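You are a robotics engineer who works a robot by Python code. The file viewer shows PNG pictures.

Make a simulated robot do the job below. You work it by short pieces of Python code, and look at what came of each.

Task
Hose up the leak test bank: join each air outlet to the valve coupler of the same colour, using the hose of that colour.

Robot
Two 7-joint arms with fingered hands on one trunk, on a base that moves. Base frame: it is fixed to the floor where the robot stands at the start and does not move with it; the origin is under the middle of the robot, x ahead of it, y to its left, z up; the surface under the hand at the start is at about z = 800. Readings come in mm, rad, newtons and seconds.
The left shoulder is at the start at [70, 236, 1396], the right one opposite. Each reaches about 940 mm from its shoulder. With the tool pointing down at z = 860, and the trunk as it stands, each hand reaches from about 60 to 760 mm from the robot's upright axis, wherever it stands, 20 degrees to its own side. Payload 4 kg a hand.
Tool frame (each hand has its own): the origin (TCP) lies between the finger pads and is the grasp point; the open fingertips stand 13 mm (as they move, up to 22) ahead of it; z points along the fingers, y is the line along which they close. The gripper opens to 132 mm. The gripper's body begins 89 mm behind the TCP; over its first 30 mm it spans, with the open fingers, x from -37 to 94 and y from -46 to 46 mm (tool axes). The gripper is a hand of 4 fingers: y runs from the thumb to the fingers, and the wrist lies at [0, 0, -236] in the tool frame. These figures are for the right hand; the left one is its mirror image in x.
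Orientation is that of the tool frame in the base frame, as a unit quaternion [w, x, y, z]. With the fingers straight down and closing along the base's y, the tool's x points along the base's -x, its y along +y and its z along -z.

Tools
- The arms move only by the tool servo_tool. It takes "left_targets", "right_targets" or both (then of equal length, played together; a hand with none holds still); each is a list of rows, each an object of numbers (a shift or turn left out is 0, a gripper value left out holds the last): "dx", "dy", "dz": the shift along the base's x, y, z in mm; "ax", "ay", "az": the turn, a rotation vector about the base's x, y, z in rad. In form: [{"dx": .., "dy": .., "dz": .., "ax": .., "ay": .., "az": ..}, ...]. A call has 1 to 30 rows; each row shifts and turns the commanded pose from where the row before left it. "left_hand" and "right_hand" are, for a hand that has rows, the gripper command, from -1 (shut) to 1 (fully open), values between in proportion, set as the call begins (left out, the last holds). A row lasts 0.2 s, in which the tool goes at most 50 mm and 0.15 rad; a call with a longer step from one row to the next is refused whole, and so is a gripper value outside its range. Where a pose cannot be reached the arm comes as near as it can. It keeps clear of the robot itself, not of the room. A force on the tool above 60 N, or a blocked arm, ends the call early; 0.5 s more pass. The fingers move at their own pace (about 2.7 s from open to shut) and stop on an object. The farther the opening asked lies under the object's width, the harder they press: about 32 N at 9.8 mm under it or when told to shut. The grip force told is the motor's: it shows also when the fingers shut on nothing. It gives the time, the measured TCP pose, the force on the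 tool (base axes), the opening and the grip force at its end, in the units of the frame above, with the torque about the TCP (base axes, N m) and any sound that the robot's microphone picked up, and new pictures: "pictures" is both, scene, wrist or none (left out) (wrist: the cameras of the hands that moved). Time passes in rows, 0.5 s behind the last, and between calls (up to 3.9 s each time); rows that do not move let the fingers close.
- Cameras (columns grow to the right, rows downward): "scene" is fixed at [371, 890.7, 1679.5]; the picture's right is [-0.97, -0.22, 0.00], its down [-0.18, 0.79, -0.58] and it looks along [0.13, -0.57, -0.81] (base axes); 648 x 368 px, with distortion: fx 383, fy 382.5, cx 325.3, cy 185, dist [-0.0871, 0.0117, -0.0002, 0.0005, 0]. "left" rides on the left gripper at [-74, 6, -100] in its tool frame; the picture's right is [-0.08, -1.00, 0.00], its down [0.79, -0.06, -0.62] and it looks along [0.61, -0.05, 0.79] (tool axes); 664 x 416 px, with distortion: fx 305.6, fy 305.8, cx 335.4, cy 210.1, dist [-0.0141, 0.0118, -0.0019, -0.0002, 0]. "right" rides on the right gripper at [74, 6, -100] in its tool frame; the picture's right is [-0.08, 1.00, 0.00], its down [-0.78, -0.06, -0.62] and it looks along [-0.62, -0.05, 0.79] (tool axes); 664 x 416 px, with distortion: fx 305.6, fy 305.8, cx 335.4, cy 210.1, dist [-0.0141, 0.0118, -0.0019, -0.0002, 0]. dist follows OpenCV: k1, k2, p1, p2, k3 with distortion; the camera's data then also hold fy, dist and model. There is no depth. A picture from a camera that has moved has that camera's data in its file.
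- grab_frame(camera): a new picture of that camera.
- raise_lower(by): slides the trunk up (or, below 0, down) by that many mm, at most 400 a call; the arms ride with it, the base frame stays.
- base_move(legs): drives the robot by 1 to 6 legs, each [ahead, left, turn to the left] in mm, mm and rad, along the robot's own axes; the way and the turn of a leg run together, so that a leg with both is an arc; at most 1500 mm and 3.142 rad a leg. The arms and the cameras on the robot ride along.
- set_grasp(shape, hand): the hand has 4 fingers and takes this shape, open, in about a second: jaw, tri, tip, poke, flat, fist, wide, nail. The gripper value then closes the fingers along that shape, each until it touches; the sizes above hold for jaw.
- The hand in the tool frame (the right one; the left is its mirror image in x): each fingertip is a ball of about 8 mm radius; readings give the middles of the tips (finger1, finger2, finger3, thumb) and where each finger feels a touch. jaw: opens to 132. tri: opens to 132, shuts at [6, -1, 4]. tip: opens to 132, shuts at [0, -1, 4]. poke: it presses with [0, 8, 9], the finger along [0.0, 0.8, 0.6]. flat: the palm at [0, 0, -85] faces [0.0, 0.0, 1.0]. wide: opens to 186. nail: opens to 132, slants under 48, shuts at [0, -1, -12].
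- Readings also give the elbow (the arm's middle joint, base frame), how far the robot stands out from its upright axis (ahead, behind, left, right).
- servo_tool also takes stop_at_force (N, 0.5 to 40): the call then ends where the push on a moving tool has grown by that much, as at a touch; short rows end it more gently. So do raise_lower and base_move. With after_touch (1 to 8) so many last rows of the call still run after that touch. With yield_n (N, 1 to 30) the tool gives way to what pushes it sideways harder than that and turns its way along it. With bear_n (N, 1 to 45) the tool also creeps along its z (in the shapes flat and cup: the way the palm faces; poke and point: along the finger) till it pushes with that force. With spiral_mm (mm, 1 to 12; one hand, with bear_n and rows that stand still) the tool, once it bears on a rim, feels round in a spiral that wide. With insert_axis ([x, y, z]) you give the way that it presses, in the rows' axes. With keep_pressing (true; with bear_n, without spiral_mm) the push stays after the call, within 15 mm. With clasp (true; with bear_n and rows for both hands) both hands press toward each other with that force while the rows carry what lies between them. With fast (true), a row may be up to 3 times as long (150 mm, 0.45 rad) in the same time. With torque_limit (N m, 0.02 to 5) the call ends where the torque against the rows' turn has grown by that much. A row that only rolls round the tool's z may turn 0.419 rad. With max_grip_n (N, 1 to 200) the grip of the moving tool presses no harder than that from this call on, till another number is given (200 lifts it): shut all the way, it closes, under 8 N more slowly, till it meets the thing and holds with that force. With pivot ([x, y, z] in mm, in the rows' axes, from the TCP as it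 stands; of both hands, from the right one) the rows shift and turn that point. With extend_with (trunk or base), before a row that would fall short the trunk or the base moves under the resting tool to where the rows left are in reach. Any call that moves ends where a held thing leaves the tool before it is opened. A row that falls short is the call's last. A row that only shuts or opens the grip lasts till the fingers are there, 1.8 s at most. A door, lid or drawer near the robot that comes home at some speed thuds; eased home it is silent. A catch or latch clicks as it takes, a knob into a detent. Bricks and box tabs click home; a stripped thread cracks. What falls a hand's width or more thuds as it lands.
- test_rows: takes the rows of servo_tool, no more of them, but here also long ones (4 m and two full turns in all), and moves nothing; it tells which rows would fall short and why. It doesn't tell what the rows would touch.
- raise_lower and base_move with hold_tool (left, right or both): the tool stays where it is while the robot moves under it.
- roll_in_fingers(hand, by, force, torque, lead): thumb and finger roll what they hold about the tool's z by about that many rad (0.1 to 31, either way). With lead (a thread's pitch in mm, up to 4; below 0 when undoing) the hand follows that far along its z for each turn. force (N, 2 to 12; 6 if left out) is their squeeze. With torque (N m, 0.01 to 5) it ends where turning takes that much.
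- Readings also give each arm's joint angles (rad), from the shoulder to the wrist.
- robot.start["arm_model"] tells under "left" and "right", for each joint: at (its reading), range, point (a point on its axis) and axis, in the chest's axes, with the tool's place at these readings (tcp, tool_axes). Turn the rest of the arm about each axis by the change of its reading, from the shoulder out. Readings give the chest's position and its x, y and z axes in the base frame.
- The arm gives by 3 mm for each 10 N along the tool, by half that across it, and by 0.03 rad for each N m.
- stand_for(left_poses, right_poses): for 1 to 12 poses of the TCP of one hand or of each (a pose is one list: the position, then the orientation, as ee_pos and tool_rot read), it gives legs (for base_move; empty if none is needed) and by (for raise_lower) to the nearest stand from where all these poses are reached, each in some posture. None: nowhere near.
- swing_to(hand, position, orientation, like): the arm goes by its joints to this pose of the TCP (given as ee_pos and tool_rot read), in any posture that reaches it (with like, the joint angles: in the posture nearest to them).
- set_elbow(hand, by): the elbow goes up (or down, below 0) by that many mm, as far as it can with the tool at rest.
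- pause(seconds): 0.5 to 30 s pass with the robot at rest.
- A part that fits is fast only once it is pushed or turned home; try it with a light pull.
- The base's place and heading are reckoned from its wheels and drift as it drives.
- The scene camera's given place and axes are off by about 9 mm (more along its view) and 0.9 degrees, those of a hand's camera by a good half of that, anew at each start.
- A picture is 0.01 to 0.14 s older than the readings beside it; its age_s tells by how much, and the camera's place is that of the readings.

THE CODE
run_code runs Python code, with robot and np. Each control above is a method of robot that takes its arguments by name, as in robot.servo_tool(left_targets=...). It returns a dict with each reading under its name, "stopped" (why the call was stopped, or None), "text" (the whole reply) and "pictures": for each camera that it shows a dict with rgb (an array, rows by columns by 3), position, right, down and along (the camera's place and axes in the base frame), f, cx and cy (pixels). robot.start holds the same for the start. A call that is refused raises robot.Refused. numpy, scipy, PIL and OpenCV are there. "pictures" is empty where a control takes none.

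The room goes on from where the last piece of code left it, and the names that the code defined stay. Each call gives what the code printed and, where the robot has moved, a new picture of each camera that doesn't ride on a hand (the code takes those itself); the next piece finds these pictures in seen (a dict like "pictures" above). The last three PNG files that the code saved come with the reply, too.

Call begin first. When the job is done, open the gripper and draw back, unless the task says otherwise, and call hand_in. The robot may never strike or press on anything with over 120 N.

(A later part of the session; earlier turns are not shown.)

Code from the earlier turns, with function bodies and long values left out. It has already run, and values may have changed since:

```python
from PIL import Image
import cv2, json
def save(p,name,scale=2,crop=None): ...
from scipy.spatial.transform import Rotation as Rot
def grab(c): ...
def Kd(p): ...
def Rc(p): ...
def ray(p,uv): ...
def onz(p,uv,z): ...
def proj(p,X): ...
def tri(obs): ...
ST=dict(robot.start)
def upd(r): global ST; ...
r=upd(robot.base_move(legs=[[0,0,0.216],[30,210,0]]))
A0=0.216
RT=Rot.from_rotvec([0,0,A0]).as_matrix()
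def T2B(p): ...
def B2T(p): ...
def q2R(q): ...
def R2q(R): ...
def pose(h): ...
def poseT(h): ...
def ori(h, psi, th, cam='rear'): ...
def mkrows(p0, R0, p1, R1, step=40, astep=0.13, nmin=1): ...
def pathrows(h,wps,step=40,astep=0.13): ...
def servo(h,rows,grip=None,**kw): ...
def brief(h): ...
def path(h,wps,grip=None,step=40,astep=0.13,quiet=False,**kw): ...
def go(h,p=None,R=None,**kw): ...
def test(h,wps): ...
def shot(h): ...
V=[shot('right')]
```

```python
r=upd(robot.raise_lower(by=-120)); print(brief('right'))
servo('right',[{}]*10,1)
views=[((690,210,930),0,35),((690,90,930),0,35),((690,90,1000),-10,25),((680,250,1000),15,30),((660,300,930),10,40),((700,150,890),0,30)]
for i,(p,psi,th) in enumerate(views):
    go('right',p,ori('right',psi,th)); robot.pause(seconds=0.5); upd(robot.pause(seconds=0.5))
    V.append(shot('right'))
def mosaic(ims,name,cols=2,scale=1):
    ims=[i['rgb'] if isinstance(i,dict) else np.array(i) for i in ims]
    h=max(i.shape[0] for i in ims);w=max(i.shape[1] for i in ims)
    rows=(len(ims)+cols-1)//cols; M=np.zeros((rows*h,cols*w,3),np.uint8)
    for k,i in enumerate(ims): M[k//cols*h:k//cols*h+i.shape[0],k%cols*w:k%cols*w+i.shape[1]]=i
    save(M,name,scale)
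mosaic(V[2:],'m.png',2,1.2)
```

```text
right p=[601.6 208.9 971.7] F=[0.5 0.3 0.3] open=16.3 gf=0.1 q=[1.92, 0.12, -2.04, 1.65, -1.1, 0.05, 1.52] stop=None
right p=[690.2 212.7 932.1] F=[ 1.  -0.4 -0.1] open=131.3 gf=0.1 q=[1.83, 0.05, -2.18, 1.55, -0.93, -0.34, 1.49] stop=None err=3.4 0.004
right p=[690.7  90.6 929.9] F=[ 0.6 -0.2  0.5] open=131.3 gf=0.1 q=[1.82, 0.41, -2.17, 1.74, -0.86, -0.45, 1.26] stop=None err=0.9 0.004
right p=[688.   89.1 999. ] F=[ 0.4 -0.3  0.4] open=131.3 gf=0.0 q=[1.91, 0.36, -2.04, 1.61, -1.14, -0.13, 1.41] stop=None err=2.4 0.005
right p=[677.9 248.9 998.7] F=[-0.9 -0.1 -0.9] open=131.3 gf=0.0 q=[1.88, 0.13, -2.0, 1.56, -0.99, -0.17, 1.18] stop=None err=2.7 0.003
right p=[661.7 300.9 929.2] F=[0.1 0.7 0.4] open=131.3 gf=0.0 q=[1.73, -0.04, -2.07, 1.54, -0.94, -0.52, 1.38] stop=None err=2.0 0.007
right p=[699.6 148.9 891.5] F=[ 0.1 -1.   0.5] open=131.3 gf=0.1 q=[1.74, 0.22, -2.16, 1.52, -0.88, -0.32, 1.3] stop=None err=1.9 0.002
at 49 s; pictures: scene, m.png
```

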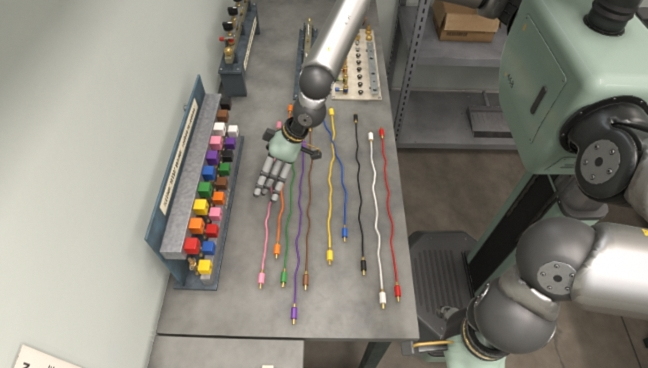

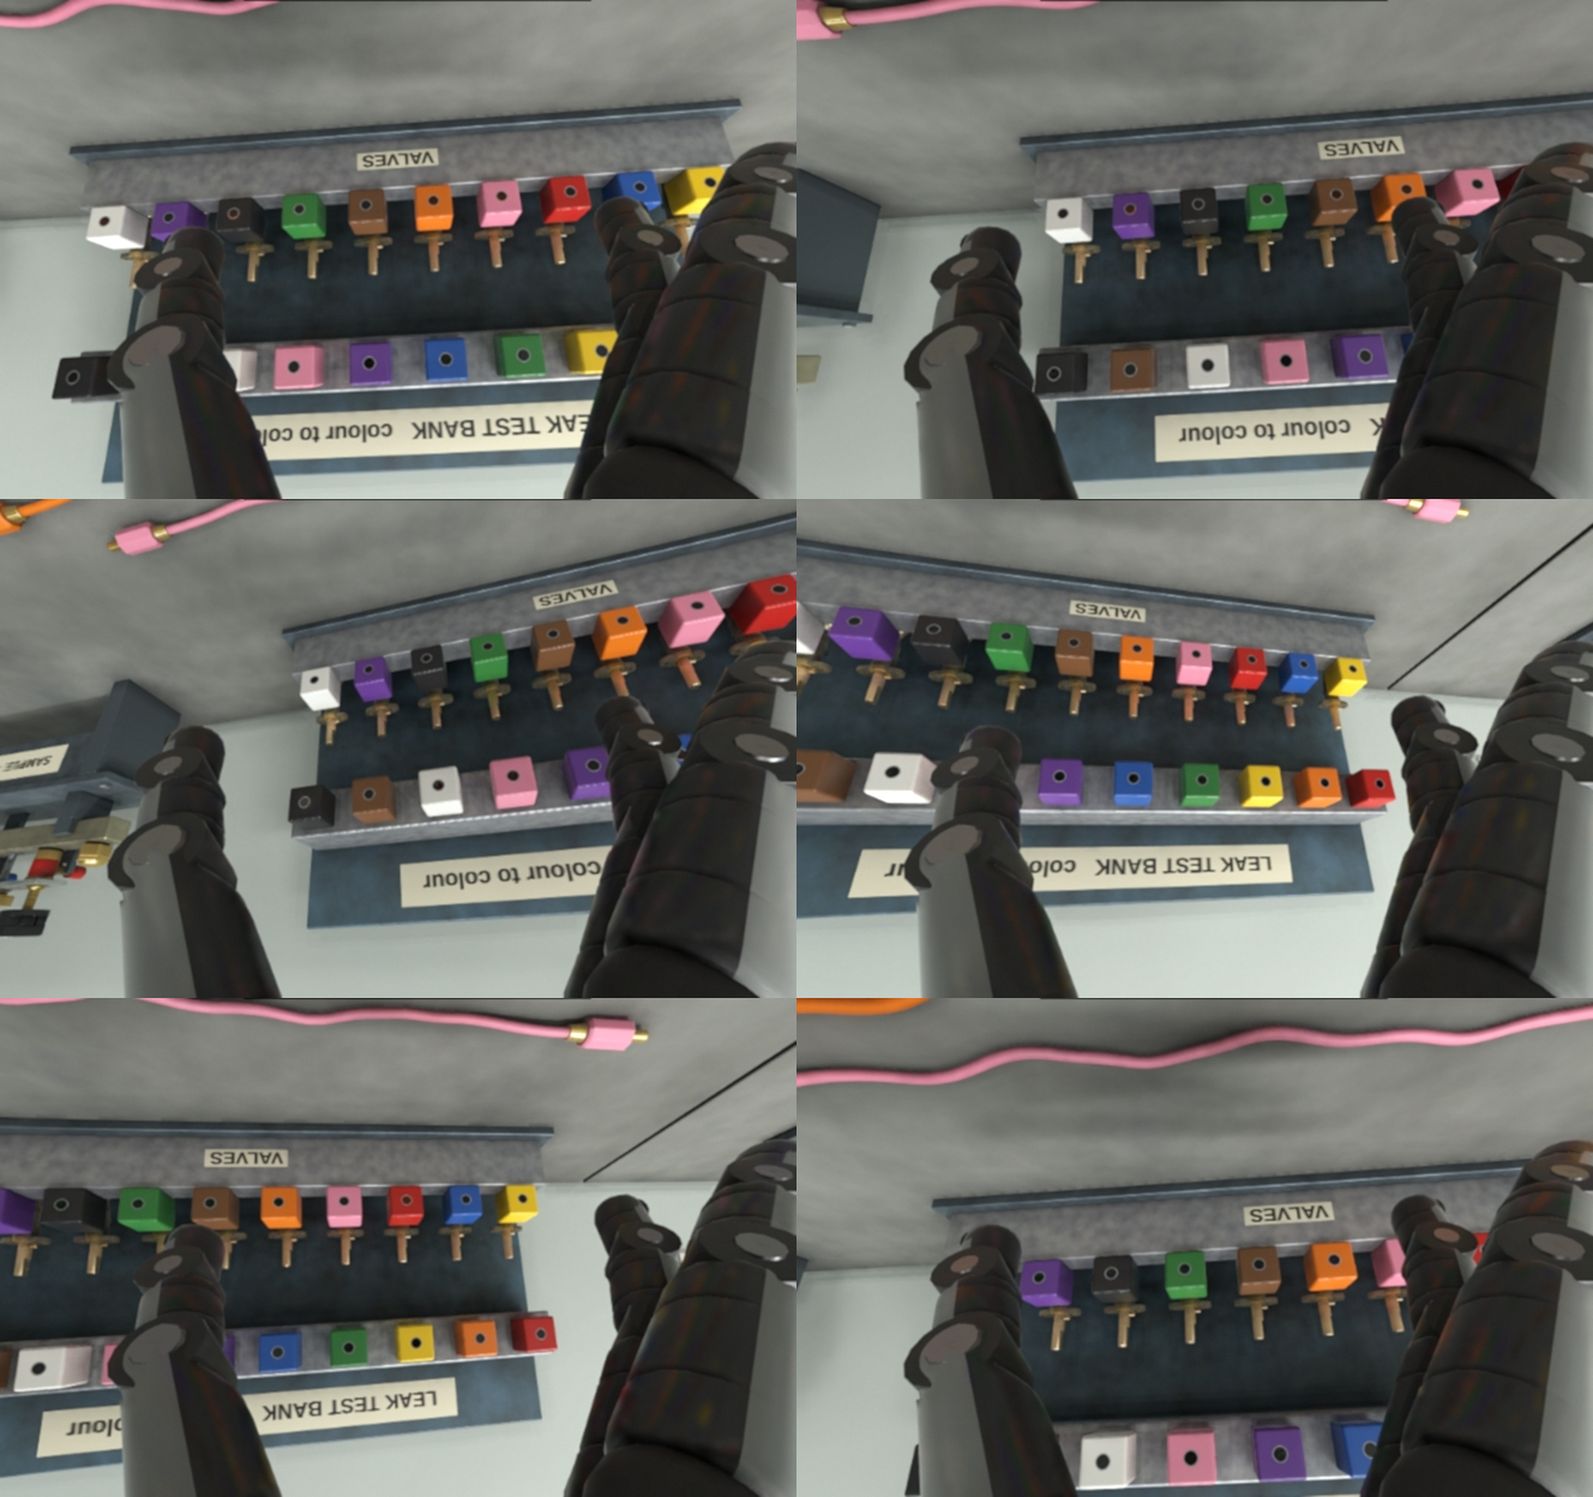

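```python
from scipy.optimize import least_squares, minimize
from scipy.ndimage import map_coordinates
LOW=['white','purple','black','green','brown','orange','pink','red','blue','yellow']
UP=['black','brown','white','pink','purple','blue','green','yellow','orange','red']
def mp(k,x,y): return np.array([(x+.5)/1.2-.5-664*(k%2),(y+.5)/1.2-.5-416*(k//2)])
for n,o in dict(L0=[(0,104,221),(1,1062,214),(2,314,680)],L5=[(0,433,201),(1,1406,189),(2,622,621),(3,1136,649)],L9=[(0,710,182),(3,1352,669),(4,522,1199)],U0=[(0,72,377),(1,1053,373),(2,304,802)],U9=[(3,1380,784),(4,540,1334)],U4=[(0,369,363),(1,1365,356),(2,593,765),(3,1059,776),(5,1280,1454)]).items():
    X,e=tri([(V[2+k],mp(k,x,y)) for k,x,y in o]); print(n,B2T(X),e)
save(V[6],'a.png',8,(450,0,560,60)); save(V[3],'b.png',6,(190,140,420,340))
```

```text
L0 [805.7 -12.7 862.6] [array([1. , 0.6]), array([-0.3,  0.1]), array([-0.4, -0.7])]
L5 [809.4 226.7 861.2] [array([0., 0.]), array([-1.2,  2. ]), array([-0.1, -0.5]), array([ 0.9, -1.2])]
L9 [814.9 420.5 858.8] [array([0.1, 0.7]), array([0.7, 0.3]), array([-0.8, -0.8])]
U0 [805.4 -11.5 970.3] [array([1.4, 0.1]), array([-0.6,  0.8]), array([-0.5, -0.9])]
U9 [812.7 420.4 968.5] [array([0.4, 0.2]), array([-0.4, -0.2])]
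U4 [807.9 180.1 969.3] [array([0.4, 0.4]), array([-0.8,  1.5]), array([ 0.4, -0.3]), array([ 0.9, -1.3]), array([-0.9, -0.2])]
at 49 s; pictures: a.png, b.png
```

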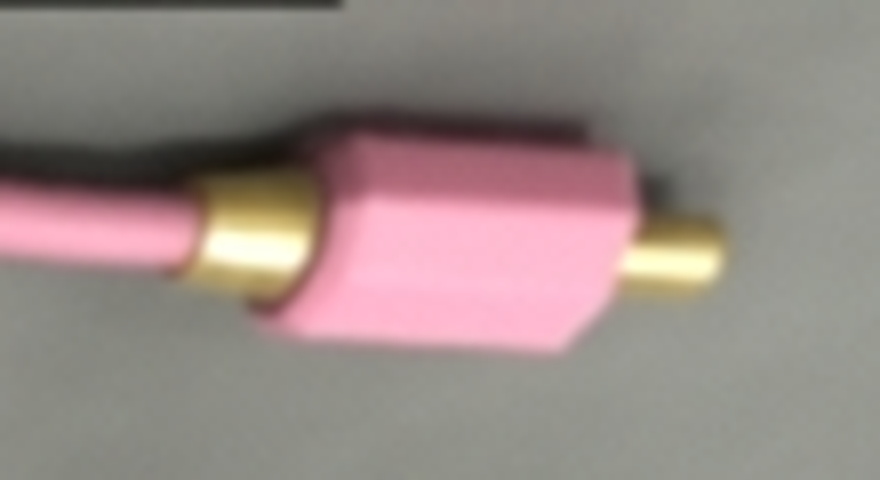

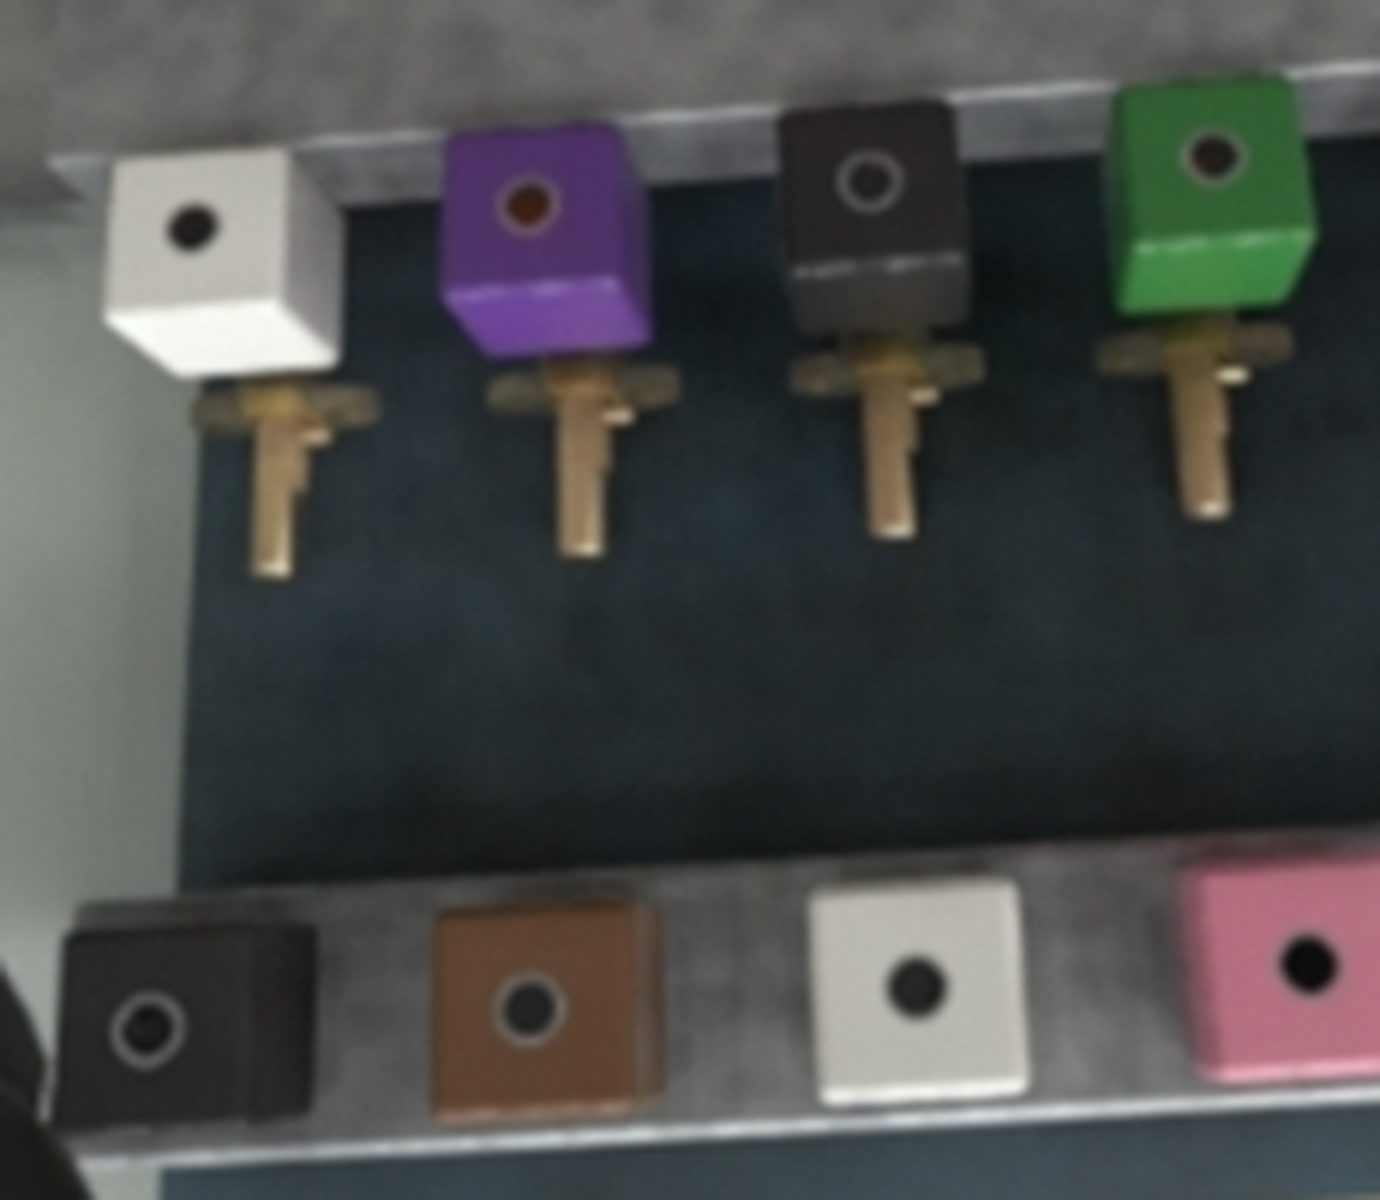

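```python
def campose_tool(h):
    return np.array([74 if h=='right' else -74,6,-100.])
def lookview(h,campos,target,roll):
    # tool pose (table frame) with the camera at campos looking at target; roll 0 = picture's down is world up (camera under the fingers)
    s=1 if h=='right' else -1
    a_t=np.array([-0.62*s,-0.05,0.79]);a_t/=np.linalg.norm(a_t); r_t=np.array([-0.08,1.0*s,0]); r_t-=a_t*(r_t@a_t); r_t/=np.linalg.norm(r_t); d_t=np.cross(a_t,r_t)
    a=np.array(target,float)-campos;a/=np.linalg.norm(a); d=np.array([0,0,1.]);d-=a*(d@a);d/=np.linalg.norm(d); 
    d=Rot.from_rotvec(a*np.radians(roll)).apply(d); r=np.cross(d,a)
    R=np.array([r,d,a]).T@np.array([r_t,d_t,a_t])
    return np.array(campos,float)-R@campose_tool(h),R
go('right',(660,150,980))
for cp,tg,ro in [((580,150,1030),(808,150,910),45),((580,150,1030),(808,150,910),-45),((580,130,1030),(808,150,910),-90),((600,130,1060),(808,150,910),-135),((620,130,1060),(808,150,910),-175),((580,150,1030),(808,150,910),90)]:
    p,R=lookview('right',cp,tg,ro); print(ro,p,R[:,2].round(2)*10); print(test('right',[(p,R)]))
```

```text
right p=[660.4 149.3 979. ] F=[-1.4 -1.1  0.4] open=131.3 gf=0.1 q=[1.9, 0.29, -2.06, 1.75, -1.06, -0.28, 1.43] stop=None err=1.2 0.003
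45 [689.  152.5 969.8] [ 4.9  4.4 -7.5]
every row is in reach
right fingertips at the last pose, as now bent (base frame): [[624.0, 378.0, 1033.0], [648.0, 358.0, 1012.0], [667.0, 363.0, 1042.0], [633.0, 239.0, 923.0]]
-45 [689.  147.5 969.8] [ 4.9 -4.4 -7.5]
every row is in reach
right fingertips at the last pose, as now bent (base frame): [[568.0, 334.0, 911.0], [604.0, 332.0, 920.0], [599.0, 367.0, 918.0], [682.0, 249.0, 1018.0]]
-90 [690.2 136.1 972.2] [ 7.5 -5.6 -3.7]
right hand would fall short: row 3 (row 3: the arm would meet the robot's body; short by 4.0 mm and 0.209 rad; another posture of the arm reaches the last pose; with extend_with the robot looks for a place from which the rows are in reach)
right fingertips at the last pose, as now bent (base frame): [[583.0, 243.0, 899.0], [614.0, 264.0, 908.0], [598.0, 284.0, 884.0], [682.0, 297.0, 1038.0]]
-135 [702.4 137.4 989.4] [ 9.3 -3.5 -1. ]
right hand would fall short: row 3, 4 (row 3: the arm would meet the robot's body; short by 5.0 mm and 0.279 rad; another posture of the arm reaches the last pose; with extend_with the robot looks for a place from which the rows are in reach)
right fingertips at the last pose, as now bent (base frame): [[629.0, 190.0, 961.0], [648.0, 222.0, 953.0], [630.0, 215.0, 922.0], [671.0, 349.0, 1029.0]]
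-175 [719.2 140.3 985.4] [10.   0.5 -0.1]
every row is in reach
right fingertips at the last pose, as now bent (base frame): [[689.0, 193.0, 1011.0], [696.0, 222.0, 988.0], [690.0, 195.0, 965.0], [654.0, 366.0, 986.0]]
90 [690.2 153.5 972. ] [ 7.   6.2 -3.7]
every row is in reach
right fingertips at the last pose, as now bent (base frame): [[657.0, 321.0, 1072.0], [672.0, 314.0, 1038.0], [692.0, 293.0, 1060.0], [611.0, 289.0, 903.0]]
at 50 s; pictures: scene
```

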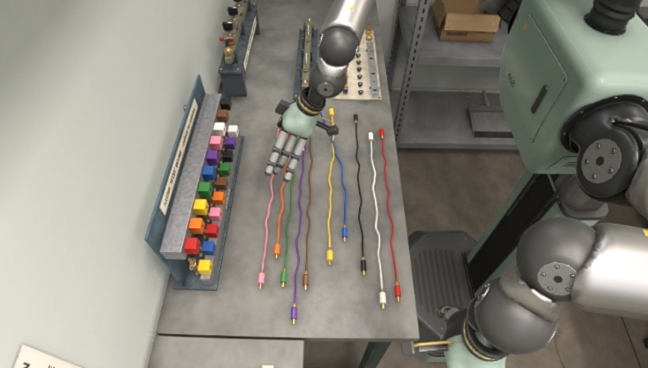

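```python
def settle(): upd(robot.pause(seconds=0.6))
for cp,tg,ro in [((580,150,1030),(808,150,910),-50),((580,150,1030),(808,150,910),0),((580,150,1030),(808,150,910),45),((580,150,1030),(808,150,910),90),((590,150,1050),(808,150,910),130)]:
    p,R=lookview('right',cp,tg,ro)
    t=test('right',[(p,R)])
    if not t.startswith('every'): print(ro,t); continue
    go('right',p,R); settle(); V.append(shot('right'))
print(len(V))
def hole_model(b):
    # b: u0,v0,zl,zu,yaw,pitch,du,slope
    H={}
    d=np.array([-np.sin(b[4]),np.cos(b[4]),b[7]]); n=np.array([np.cos(b[4]),np.sin(b[4]),0])
    for j in range(10):
        H['L',j]=np.array([b[0],b[1],b[2]])+d*b[5]*j
        H['U',j]=np.array([b[0],b[1],b[3]])+d*b[5]*j+n*b[6]
    return H
BK=np.array([805,-12,862,970,-0.018,48,0,0.])
CAL={'right':np.zeros(6),'left':np.zeros(6)}
def corr(p,c=None):
    # corrected camera, in table frame
    c=CAL[p['hand']] if c is None else c
    R=Rc(p); U,_,Vt=np.linalg.svd(R); R=U@Vt
    pos=np.array(p['position'])+R@c[:3]; R=R@Rot.from_rotvec(c[3:]).as_matrix()
    q=dict(p); q['position']=B2T(pos); R=RT.T@R; q['right'],q['down'],q['along']=R.T
    return q
def find_hole(q,X,rad=4):
    g=q['rgb'].astype(float); G=g.mean(2)
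    a=np.linspace(0,2*np.pi,24,endpoint=False); circ=np.c_[0*a,np.cos(a),np.sin(a)]
    c=proj(q,X)
    if not(12<c[0]<652 and 12<c[1]<404): return None
    inn=np.vstack([proj(q,X+circ*r) for r in (1.5,3.0)])-c; ring=proj(q,X+circ*4.9)-c
    def sc(d,ret=False):
        i=map_coordinates(G,(inn+c+d)[:,::-1].T,order=1); r=map_coordinates(G,(ring+c+d)[:,::-1].T,order=1)
        if ret: return np.percentile(r,15)-np.percentile(i,85), i.mean()
        return i.mean()-r.mean()+0.7*r.std()+0.5*i.std()
    gr=[(sc(np.array([x,y])),x,y) for x in np.arange(-rad,rad+.1,1) for y in np.arange(-rad,rad+.1,1)]
    _,x,y=min(gr); d=minimize(sc,[x,y],method='Nelder-Mead',options=dict(initial_simplex=[[x,y],[x+.5,y],[x,y+.5]],xatol=.03,fatol=.05)).x
    con,im=sc(d,True)
    return (c+d,con) if con>9 and im<90 else None
def detect(views,b,rad):
    H=hole_model(b); O=[]
    for i,p in enumerate(views):
        q=corr(p)
        for k,X in H.items():
            f=find_hole(q,X,rad)
            if f is not None: O.append((i,k,f[0]))
    return O
def fit(views,O,b0,hand):
    def res(x):
        H=hole_model(x[:8]); Q=[corr(p,x[8:]) for p in views]
        r=[proj(Q[i],H[k])-uv for i,k,uv in O]
        return np.r_[np.ravel(r),x[8:11]/6,x[11:]/0.012]
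    s=least_squares(res,np.r_[b0,CAL[hand]],loss='soft_l1',f_scale=1.0,x_scale=[1,1,1,1,.005,.1,1,.005,1,1,1,.005,.005,.005])
    r=s.fun[:-6].reshape(-1,2)
    return s.x[:8],s.x[8:],r
for rad in (7,3):
    O=detect(V[1:],BK,rad); BK,CAL['right'],r=fit(V[1:],O,BK,'right')
    print(len(O),np.round(BK,4).tolist(),np.round(CAL['right'],4).tolist())
for i in range(len(V)-1):
    m=[n for n,o in enumerate(O) if o[0]==i]; print(i,len(m),r[m].mean(0).round(2).tolist(),r[m].std(0).round(2).tolist())
mosaic(V[8:],'m.png',2,1)
```

```text
right p=[689.4 148.9 970.5] F=[-0.3  0.3  0. ] open=131.3 gf=0.1 q=[1.88, -0.26, -2.32, 1.28, -1.35, -0.08, 0.82] stop=None err=1.7 0.005
right p=[688.7 149.1 970.4] F=[-0.2 -0.9  0.2] open=131.3 gf=0.1 q=[1.87, 0.25, -2.05, 1.55, -1.05, -0.11, 1.22] stop=None err=1.8 0.003
right p=[687.  150.9 969. ] F=[-0.2  1.3  1.1] open=131.3 gf=0.1 q=[1.69, 0.66, -1.94, 1.77, -0.58, -0.22, 1.47] stop=None err=2.7 0.007
right p=[689.5 155.4 971.1] F=[-0.2 -0.1  0.4] open=131.3 gf=0.1 q=[1.28, 0.86, -1.8, 1.85, 0.07, -0.3, 1.6] stop=None err=2.2 0.009
right p=[695.8 152.1 986. ] F=[0.6 0.1 0. ] open=131.3 gf=0.2 q=[0.97, 0.77, -1.7, 1.83, 0.63, -0.44, 1.79] stop=None err=1.5 0.008
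13
149 [806.2841, -12.4479, 861.5091, 969.5115, -0.0135, 47.9301, -0.0615, -0.001] [-1.925, 0.0259, 0.3426, -0.0006, 0.0052, 0.0066]
149 [806.1937, -12.4361, 861.5564, 969.5475, -0.0137, 47.9283, -0.0001, -0.0011] [-1.9672, 0.0427, 0.2931, -0.0005, 0.0053, 0.0065]
0 14 [0.06, 0.33] [0.12, 0.11]
1 14 [1.04, 0.53] [0.2, 0.24]
2 10 [-0.82, 0.57] [0.36, 0.22]
3 11 [-0.24, -1.01] [0.16, 0.1]
4 15 [0.12, -0.5] [0.13, 0.15]
5 13 [-0.74, -0.12] [0.36, 0.25]
6 7 [0.13, -0.8] [0.3, 0.35]
7 13 [-0.26, -0.6] [0.06, 0.37]
8 12 [0.44, 0.9] [0.49, 0.37]
9 14 [0.92, 0.38] [0.29, 0.11]
10 12 [-0.98, -0.41] [0.14, 0.13]
11 14 [0.01, 0.28] [0.1, 0.11]
at 63 s; pictures: scene, m.png
```

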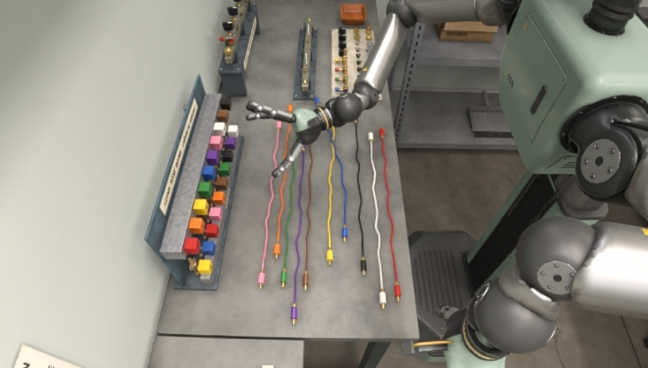

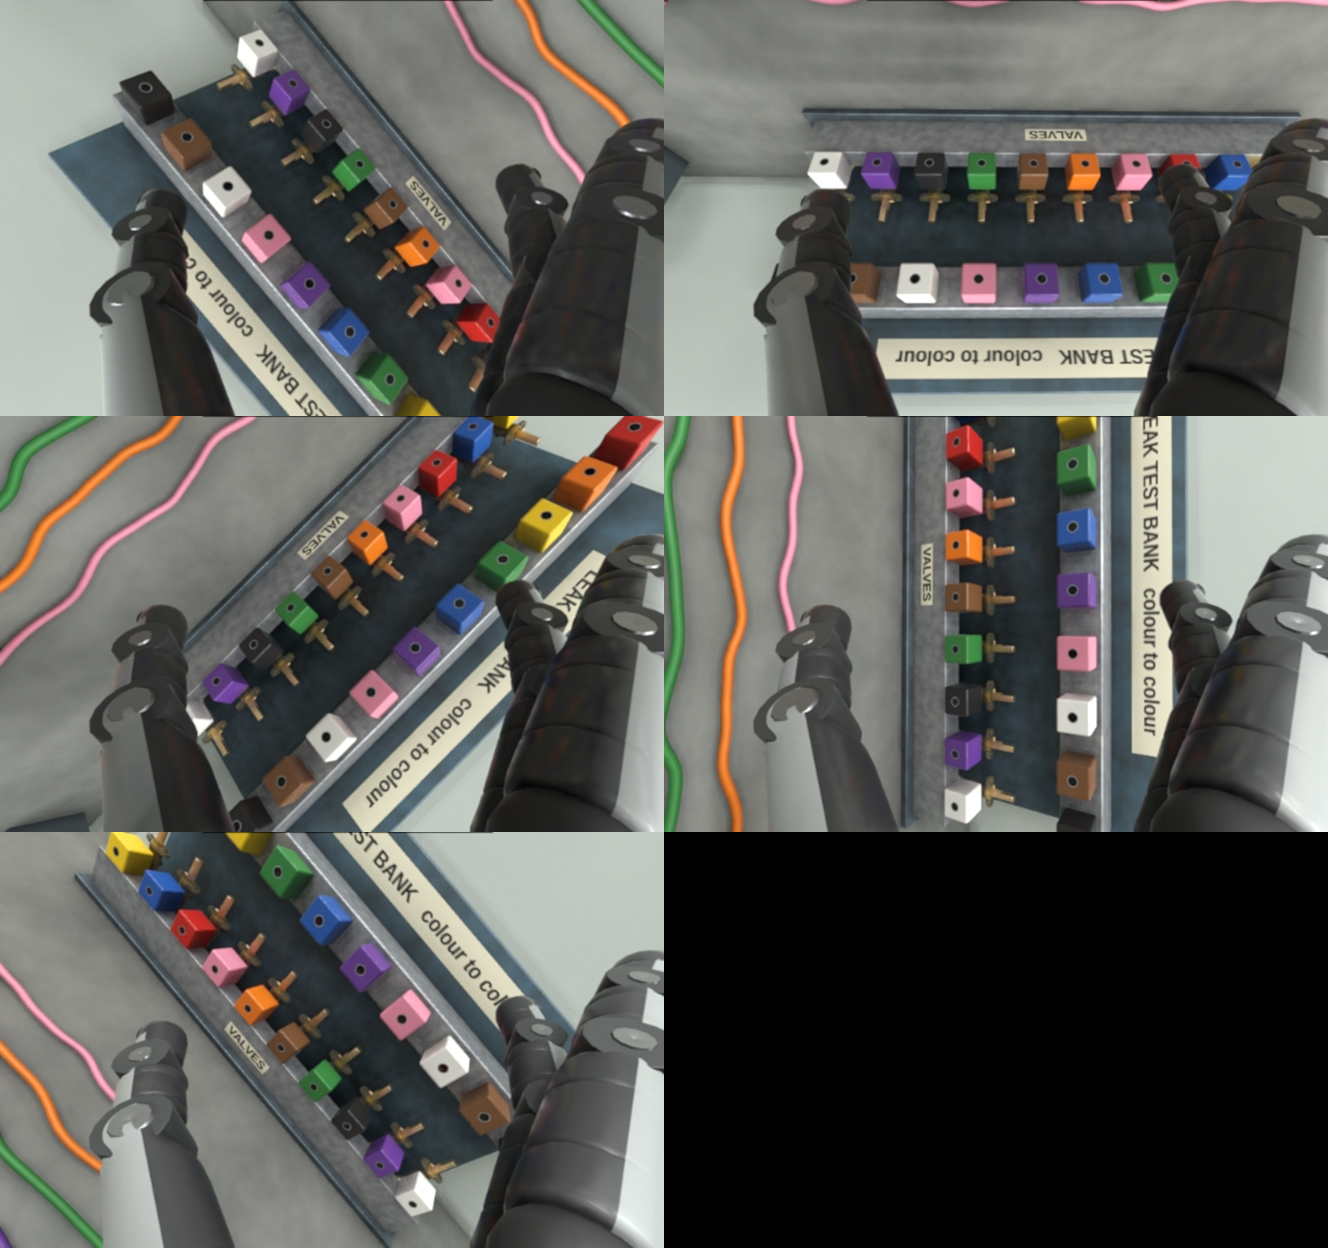

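```python
HOLE=hole_model(BK)
go('right',(620,200,1000),ori('right',0,20))
W=[]
for p,psi,th in [((600,380,950),60,0),((520,400,950),90,0),((600,470,900),90,0)]:
    t=test('right',[(p,ori('right',psi,th))])
    if not t.startswith('every'): print(p,t); continue
    go('right',p,ori('right',psi,th)); settle(); W.append(shot('right'))
for i,w in enumerate(W): save(w,f'w{i}.png',2)
```

```text
right p=[620.1 199.8 999.1] F=[-1.3  0.5  0.8] open=131.3 gf=0.0 q=[1.91, 0.18, -1.93, 1.66, -1.21, -0.04, 1.48] stop=None err=0.9 0.008
(600, 380, 950) right hand would fall short: row 2 (row 2: joint 2 at its end (1 is at the shoulder); short by 17.0 mm and 0.087 rad; no clear posture reaches the last pose from here; it does with the base 100.0 mm ahead and 0.0 to the left; it does with the tool turned by [0.227, 0.122, 0.0] rad about the base axes; with extend_with the robot looks for a place from which the rows are in reach)
right fingertips at the last pose, as now bent (base frame): [[402.0, 509.0, 960.0], [433.0, 523.0, 945.0], [418.0, 552.0, 959.0], [576.0, 478.0, 947.0]]
right p=[520.3 401.2 949.3] F=[-0.4  1.2 -0.3] open=131.3 gf=0.0 q=[1.76, -0.4, -1.9, 1.03, -1.3, 0.36, -0.12] stop=None err=1.4 0.007
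(600, 470, 900) right hand would fall short: row 1 (row 1: joint 2, 5 at its end (1 is at the shoulder); short by 113.0 mm and 0.0 rad; no clear posture reaches the last pose from here; it does with the base 141.0 mm ahead and 141.0 to the left; it does with the tool turned by [0.506, 0.105, 0.0] rad about the base axes; with extend_with the robot looks for a place from which the rows are in reach)
right fingertips at the last pose, as now bent (base frame): [[392.0, 544.0, 910.0], [412.0, 572.0, 896.0], [384.0, 590.0, 909.0], [559.0, 604.0, 898.0]]
at 71 s; pictures: scene, w0.png
```

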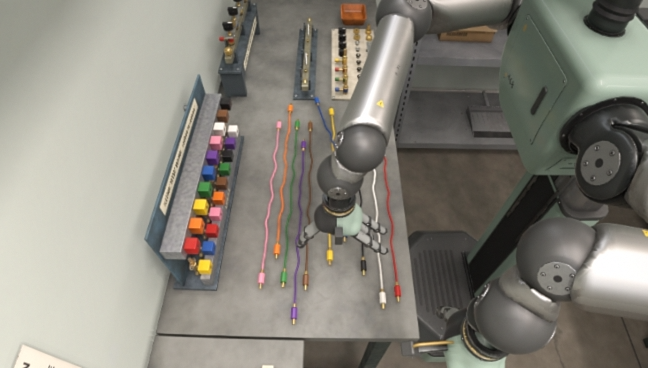

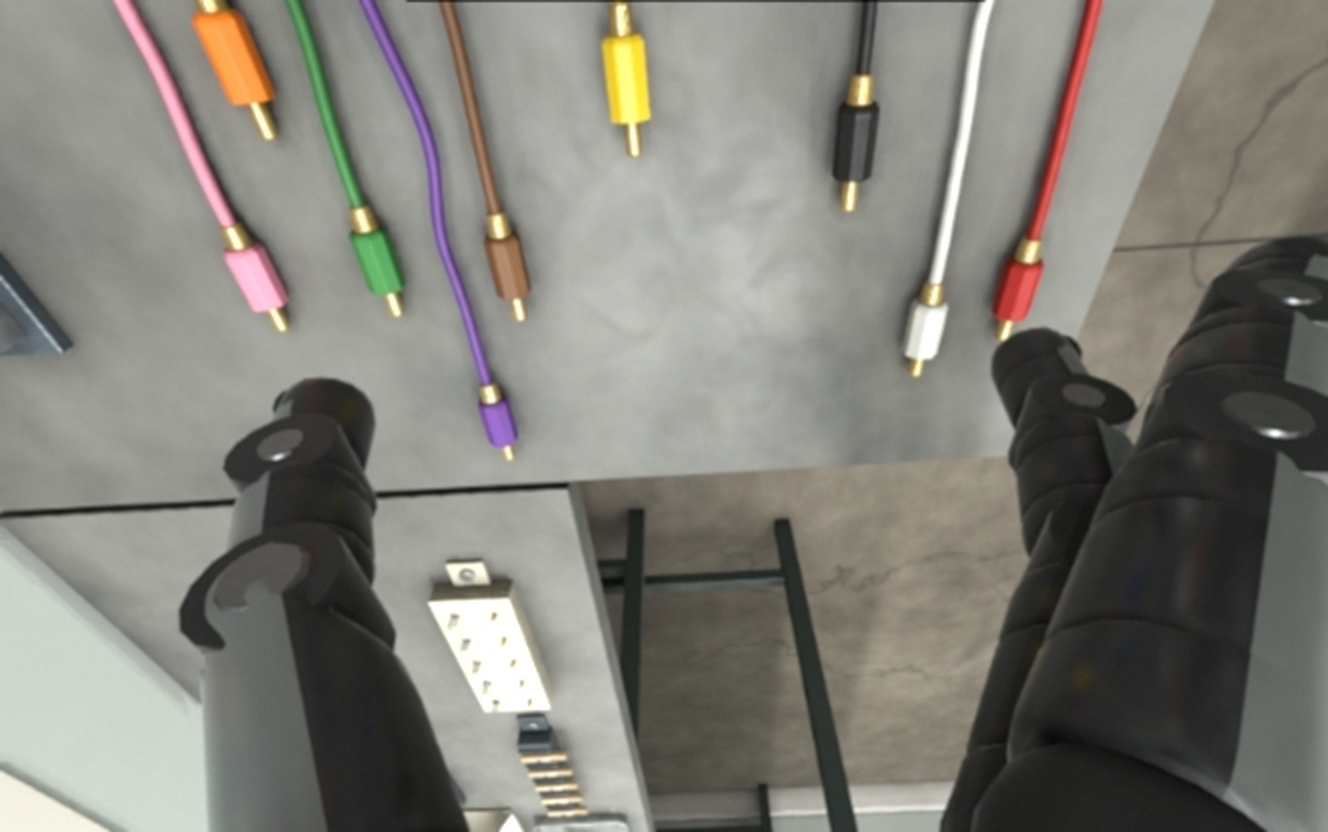

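```python
def px(x,y,s=2,o=(0,0)): return np.array([(x+.5)/s-.5+o[0],(y+.5)/s-.5+o[1]])
q0,q1,q6=corr(W[0]),corr(V[1]),corr(V[6])
print(tri([(q0,px(283,327)),(q1,px(1071,105)),(q6,px(712,258,8,(450,0)))]))
print(tri([(q0,px(231,230)),(q1,px(995,112)),(q6,px(205,228,8,(450,0)))]))
print(tri([(q0,px(269,136)),(q1,px(955,59))]))
print(tri([(q0,px(396,314)),(q1,px(1112,2))]))
for n,uv in dict(tip=(634,153),bf=(630,121),br=(623,38),fr=(620,4),l=(604,60),r=(646,60),ktip=(848,209),kbf=(852,178),kbr=(860,103),kfr=(863,77),edge1=(1213,0),edge2=(1085,330),end1=(0,513),end2=(1000,456)).items(): print(n,onz(q0,px(*uv),792))
save(W[0],'a.png',8,(280,0,450,115))
```

```text
(array([700.6, 450.8, 804.8]), [array([-3.4,  0.3]), array([ 1.2, -1.3]), array([ 0.3, -2.4])])
(array([703. , 407.1, 801.4]), [array([-3.6,  0.2]), array([ 0.4, -0.8]), array([ 1.1, -2.6])])
(array([673.7, 376.1, 793.2]), [array([-1.1,  1. ]), array([-0.4, -1. ])])
(array([654.7, 457.9, 787. ]), [array([-0.5,  0.6]), array([-0.3, -0.6])])
tip [532.7 392.9 792. ]
bf [532.9 381.2 792. ]
br [532.2 353.9 792. ]
fr [532.  343.9 792. ]
l [540.  360.2 792. ]
r [524.7 361.4 792. ]
ktip [445.3 422.2 792. ]
kbf [445.  409.5 792. ]
kbr [444.9 381.7 792. ]
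kfr [444.8 373.  792. ]
edge1 [325.3 359.2 792. ]
edge2 [323.9 490.6 792. ]
end1 [930.4 565.2 792. ]
end2 [344.3 570.4 792. ]
at 71 s; pictures: a.png
```

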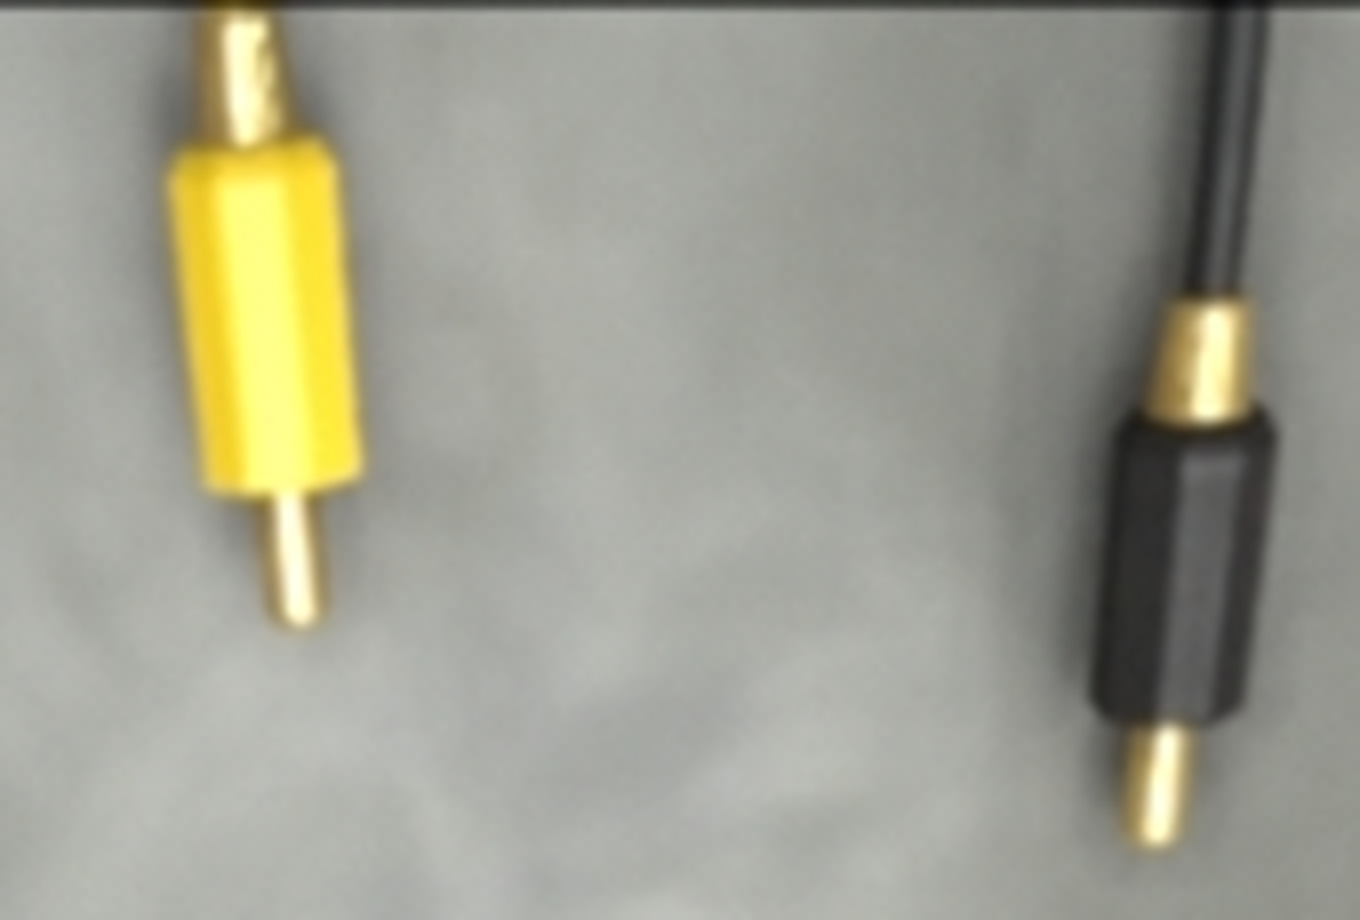

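```python
def bp(p,R): return [float(x) for x in T2B(p)]+[float(x) for x in R2q(RT@R)]
poses=[bp((788,-12,865),ori('right',0,25)),bp((794,419,865),ori('right',0,25)),bp((701,425,796),ori('right',90,25)),bp((630,520,796),ori('right',90,25)),bp((372,470,796),ori('right',90,25)),bp((400,470,900),ori('right',90,25)),bp((720,419,950),ori('right',0,25))]
print(robot.stand_for(right_poses=poses)['text'])
print(poseT('left')[0])
Lp=shot('left'); save(Lp,'left.png',2)
```

```text
legs: [[75.0, 150.0, 0.0], [0.0, 0.0, 0.262]]
by: 0.0
[ 356.9  666.2 1072.8]
at 71 s; pictures: scene, left.png
```

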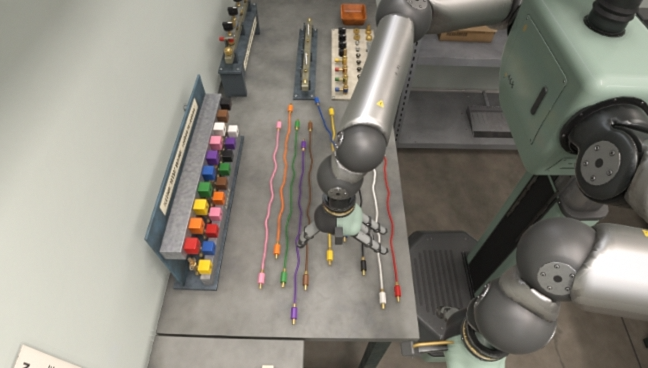

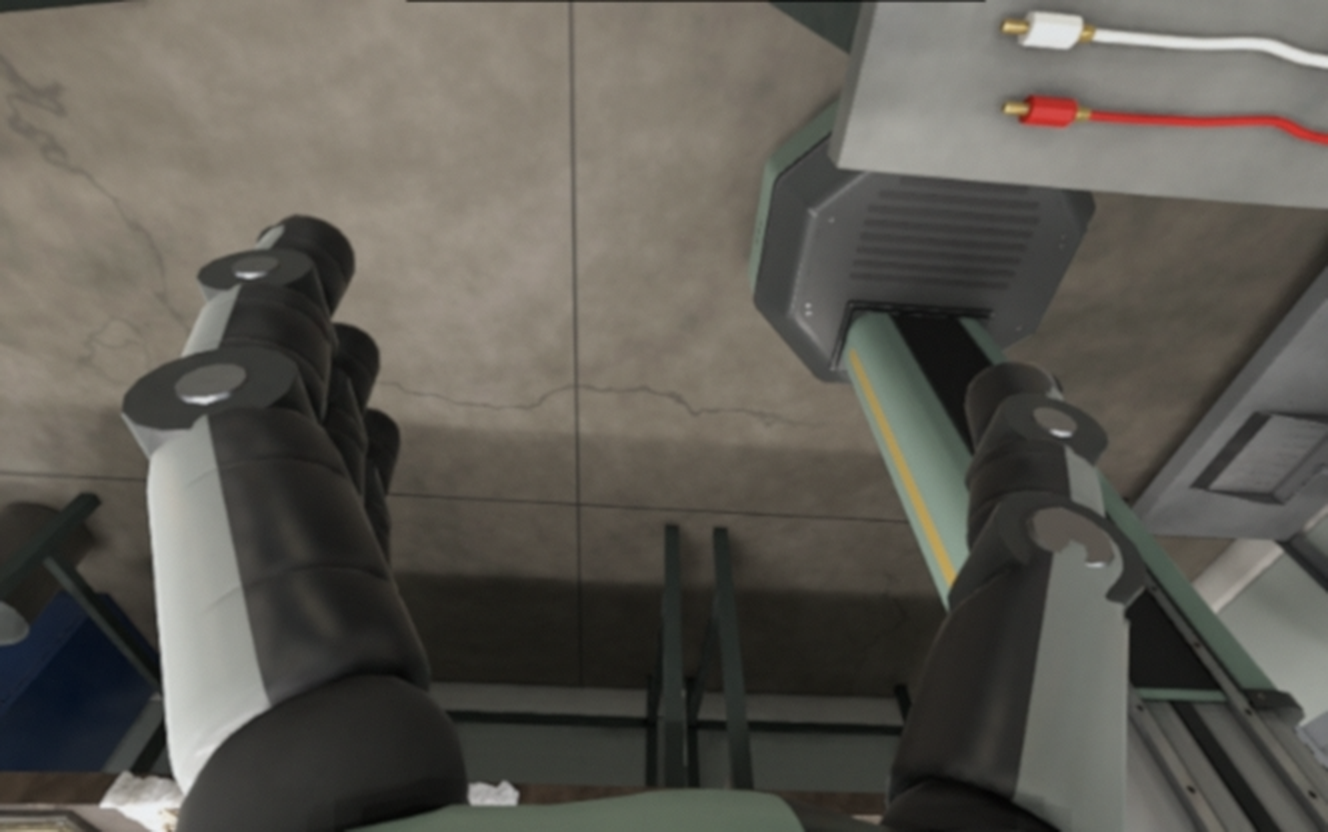

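```python
q=corr(Lp)
for n,uv,z in [('b1',(750,283),30),('b2',(765,165),30),('b3',(835,103),30),('b4',(822,380),60),('leg',(850,55),740),('leg',(850,55),700),('leg',(850,55),600),('leg2',(770,0),500),('corner',(840,166),784)]: print(n,z,onz(q,px(*uv),z))
AM=robot.start['arm_model']
def fk(h,qq):
    m=AM[h]; R=np.eye(3); t=np.zeros(3); pts=[]
    for i in range(7):
        a=np.array(m['axis'][i]);a=a/np.linalg.norm(a); p=np.array(m['point'][i])
        Ri=Rot.from_rotvec(a*(qq[i]-m['at'][i])).as_matrix()
        pts.append(R@p+t)
        t=R@(p-Ri@p)+t; R=R@Ri
    return R@np.array(m['tcp'])+t, R@np.array(m['tool_axes']).T, pts
def chestT(): return B2T(ST['chest position']), RT.T@np.array(ST['chest axes']).T
cp,cR=chestT(); p,R,_=fk('right',ST['right_joint angles']); print(cp,cp+cR@p,poseT('right')[0])
def ik(h,p,R,chest,q0,margin=0.05):
    cp,cR=chest; pl=cR.T@(np.array(p)-cp); Rl=cR.T@R; rg=np.array(AM[h]['range'])
    def f(qq):
        a,B,_=fk(h,qq); return np.r_[(a-pl),200*Rot.from_matrix(B@Rl.T).as_rotvec(),0.3*(qq-q0)]
    s=least_squares(f,np.clip(q0,rg[:,0]+margin+.01,rg[:,1]-margin-.01),bounds=(rg[:,0]+margin,rg[:,1]-margin),max_nfev=40)
    return s.x,np.linalg.norm(s.fun[:6])
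PT=[((788,-12,865),0),((794,419,865),0),((701,425,796),90),((630,520,796),90),((372,470,796),90),((400,470,900),90),((720,419,950),0),((701,425,900),90)]
for cu,cv,cz,hd in [(60,420,1276,0),(60,420,1200,0),(60,420,1150,0),(60,480,1200,0),(60,420,1200,0.2),(60,380,1200,0.3),(30,420,1150,0.2)]:
    ch=(np.array([cu,cv,cz]),Rot.from_rotvec([0,0,hd]).as_matrix())
    print(cu,cv,cz,hd,[round(ik('right',p,ori('right',ps,25),ch,np.array([1.7,0.2,-2,1.4,-1,0,1.4-np.radians(ps)]),0.15)[1]) for p,ps in PT])
```

```text
b1 30 [-102.7  469.6   30. ]
b2 30 [125.9 477.5  30. ]
b3 30 [234. 376.  30.]
b4 60 [-306.6  281.    60. ]
leg 740 [383.6 556.9 740. ]
leg 700 [379.2 546.2 700. ]
leg 600 [368.1 519.7 600. ]
leg2 500 [394.3 576.9 500. ]
corner 784 [330.4 559.8 784. ]
[  33.1  214.8 1270.6] [517.3 400.  951.8] [520.3 400.9 949.4]
60 420 1276 0 [0, 0, 0, 0, 0, 0, 0, 0]
60 420 1200 0 [0, 0, 0, 0, 0, 0, 0, 0]
60 420 1150 0 [0, 0, 0, 0, 0, 0, 0, 0]
60 480 1200 0 [0, 0, 0, 0, 0, 1, 0, 0]
60 420 1200 0.2 [0, 0, 0, 0, 0, 13, 0, 0]
60 380 1200 0.3 [0, 0, 0, 0, 0, 12, 0, 0]
30 420 1150 0.2 [0, 0, 0, 0, 0, 3, 0, 0]
at 71 s; pictures: none, as the robot has not moved
```

```python
go('right',(560,200,1000),ori('right',0,25))
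r=upd(robot.base_move(legs=[[20,205,0]])); print(r['stopped'],ST['robot x, y, heading'])
r=upd(robot.raise_lower(by=-50)); settle(); print(chestT()[0],poseT('right')[0],poseT('left')[0])
def locate_bank(views,rad=8,verbose=True):
    global BK,HOLE
    b=BK.copy()
    for rd in (rad,3):
        O=detect(views,b,rd); Q=[corr(p) for p in views]
        def mk(x):
            bb=BK.copy(); bb[0]+=x[0];bb[1]+=x[1];bb[2]+=x[2];bb[3]+=x[2];bb[4]+=x[3]*1e-3; return bb
        def res(x):
            H=hole_model(mk(x)); return np.ravel([proj(Q[i],H[k])-uv for i,k,uv in O])
        s=least_squares(res,np.zeros(4),loss='soft_l1'); b=mk(s.x)
    if verbose: print('bank shift',s.x,'n',len(O),'rms',s.fun.std().round(2))
    BK=b; HOLE=hole_model(b)
B=[]
for p in [(690,330,930),(690,200,930),(690,70,930)]:
    go('right',p,ori('right',0,25)); settle(); B.append(shot('right'))
locate_bank(B,12); print(BK.round(4).tolist())
def overlay(p,pts,name=None,scale=2,crop=None,col=(0,255,255)):
    q=corr(p) if 'hand' in p else p
    im=Image.fromarray(p['rgb']); crop=crop or (0,0,im.width,im.height); im=im.crop(crop)
    a=np.array(im.resize((int(im.width*scale),int(im.height*scale)),Image.LANCZOS))
    for X in pts:
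        uv=(proj(q,X)+.5-crop[:2])*scale-.5
        if np.all(np.abs(uv)<5000): cv2.drawMarker(a,tuple(int(round(x)) for x in uv),col,cv2.MARKER_CROSS,7,1)
    if name: Image.fromarray(a).save(name)
    return a
_=overlay(B[1],HOLE.values(),'a.png',1.5)
```

```text
right p=[ 559.7  200.3 1000.7] F=[-0.9 -0.7  0.5] open=131.3 gf=0.0 q=[1.94, 0.19, -1.91, 1.96, -1.26, -0.2, 1.74] stop=None err=0.8 0.007
None [-38.9, 417.9, 0.214]
[  54.2  418.1 1219.4] [581.  406.9 949.9] [ 377.5  871.  1022.6]
right p=[690.9 330.8 932.3] F=[ 0.6 -0.2 -0.6] open=131.3 gf=0.0 q=[1.88, 0.35, -2.01, 1.68, -1.1, -0.18, 1.32] stop=None err=2.6 0.003
right p=[689.4 199.8 930.8] F=[ 0.1  0.6 -0.2] open=131.3 gf=0.1 q=[1.93, 0.68, -2.08, 1.79, -1.03, -0.18, 1.08] stop=None err=1.0 0.004
right p=[689.7  67.5 929.2] F=[-0.8 -0.2 -0.6] open=131.3 gf=0.0 q=[1.95, 0.96, -2.12, 1.74, -0.99, -0.13, 0.74] stop=None err=2.6 0.004
bank shift [ 1.3 -0.3 -0.   2. ] n 27 rms 0.55
[807.4643, -12.786, 861.5295, 969.5206, -0.0117, 47.9283, -0.0001, -0.0011]
at 84 s; pictures: scene, a.png
```

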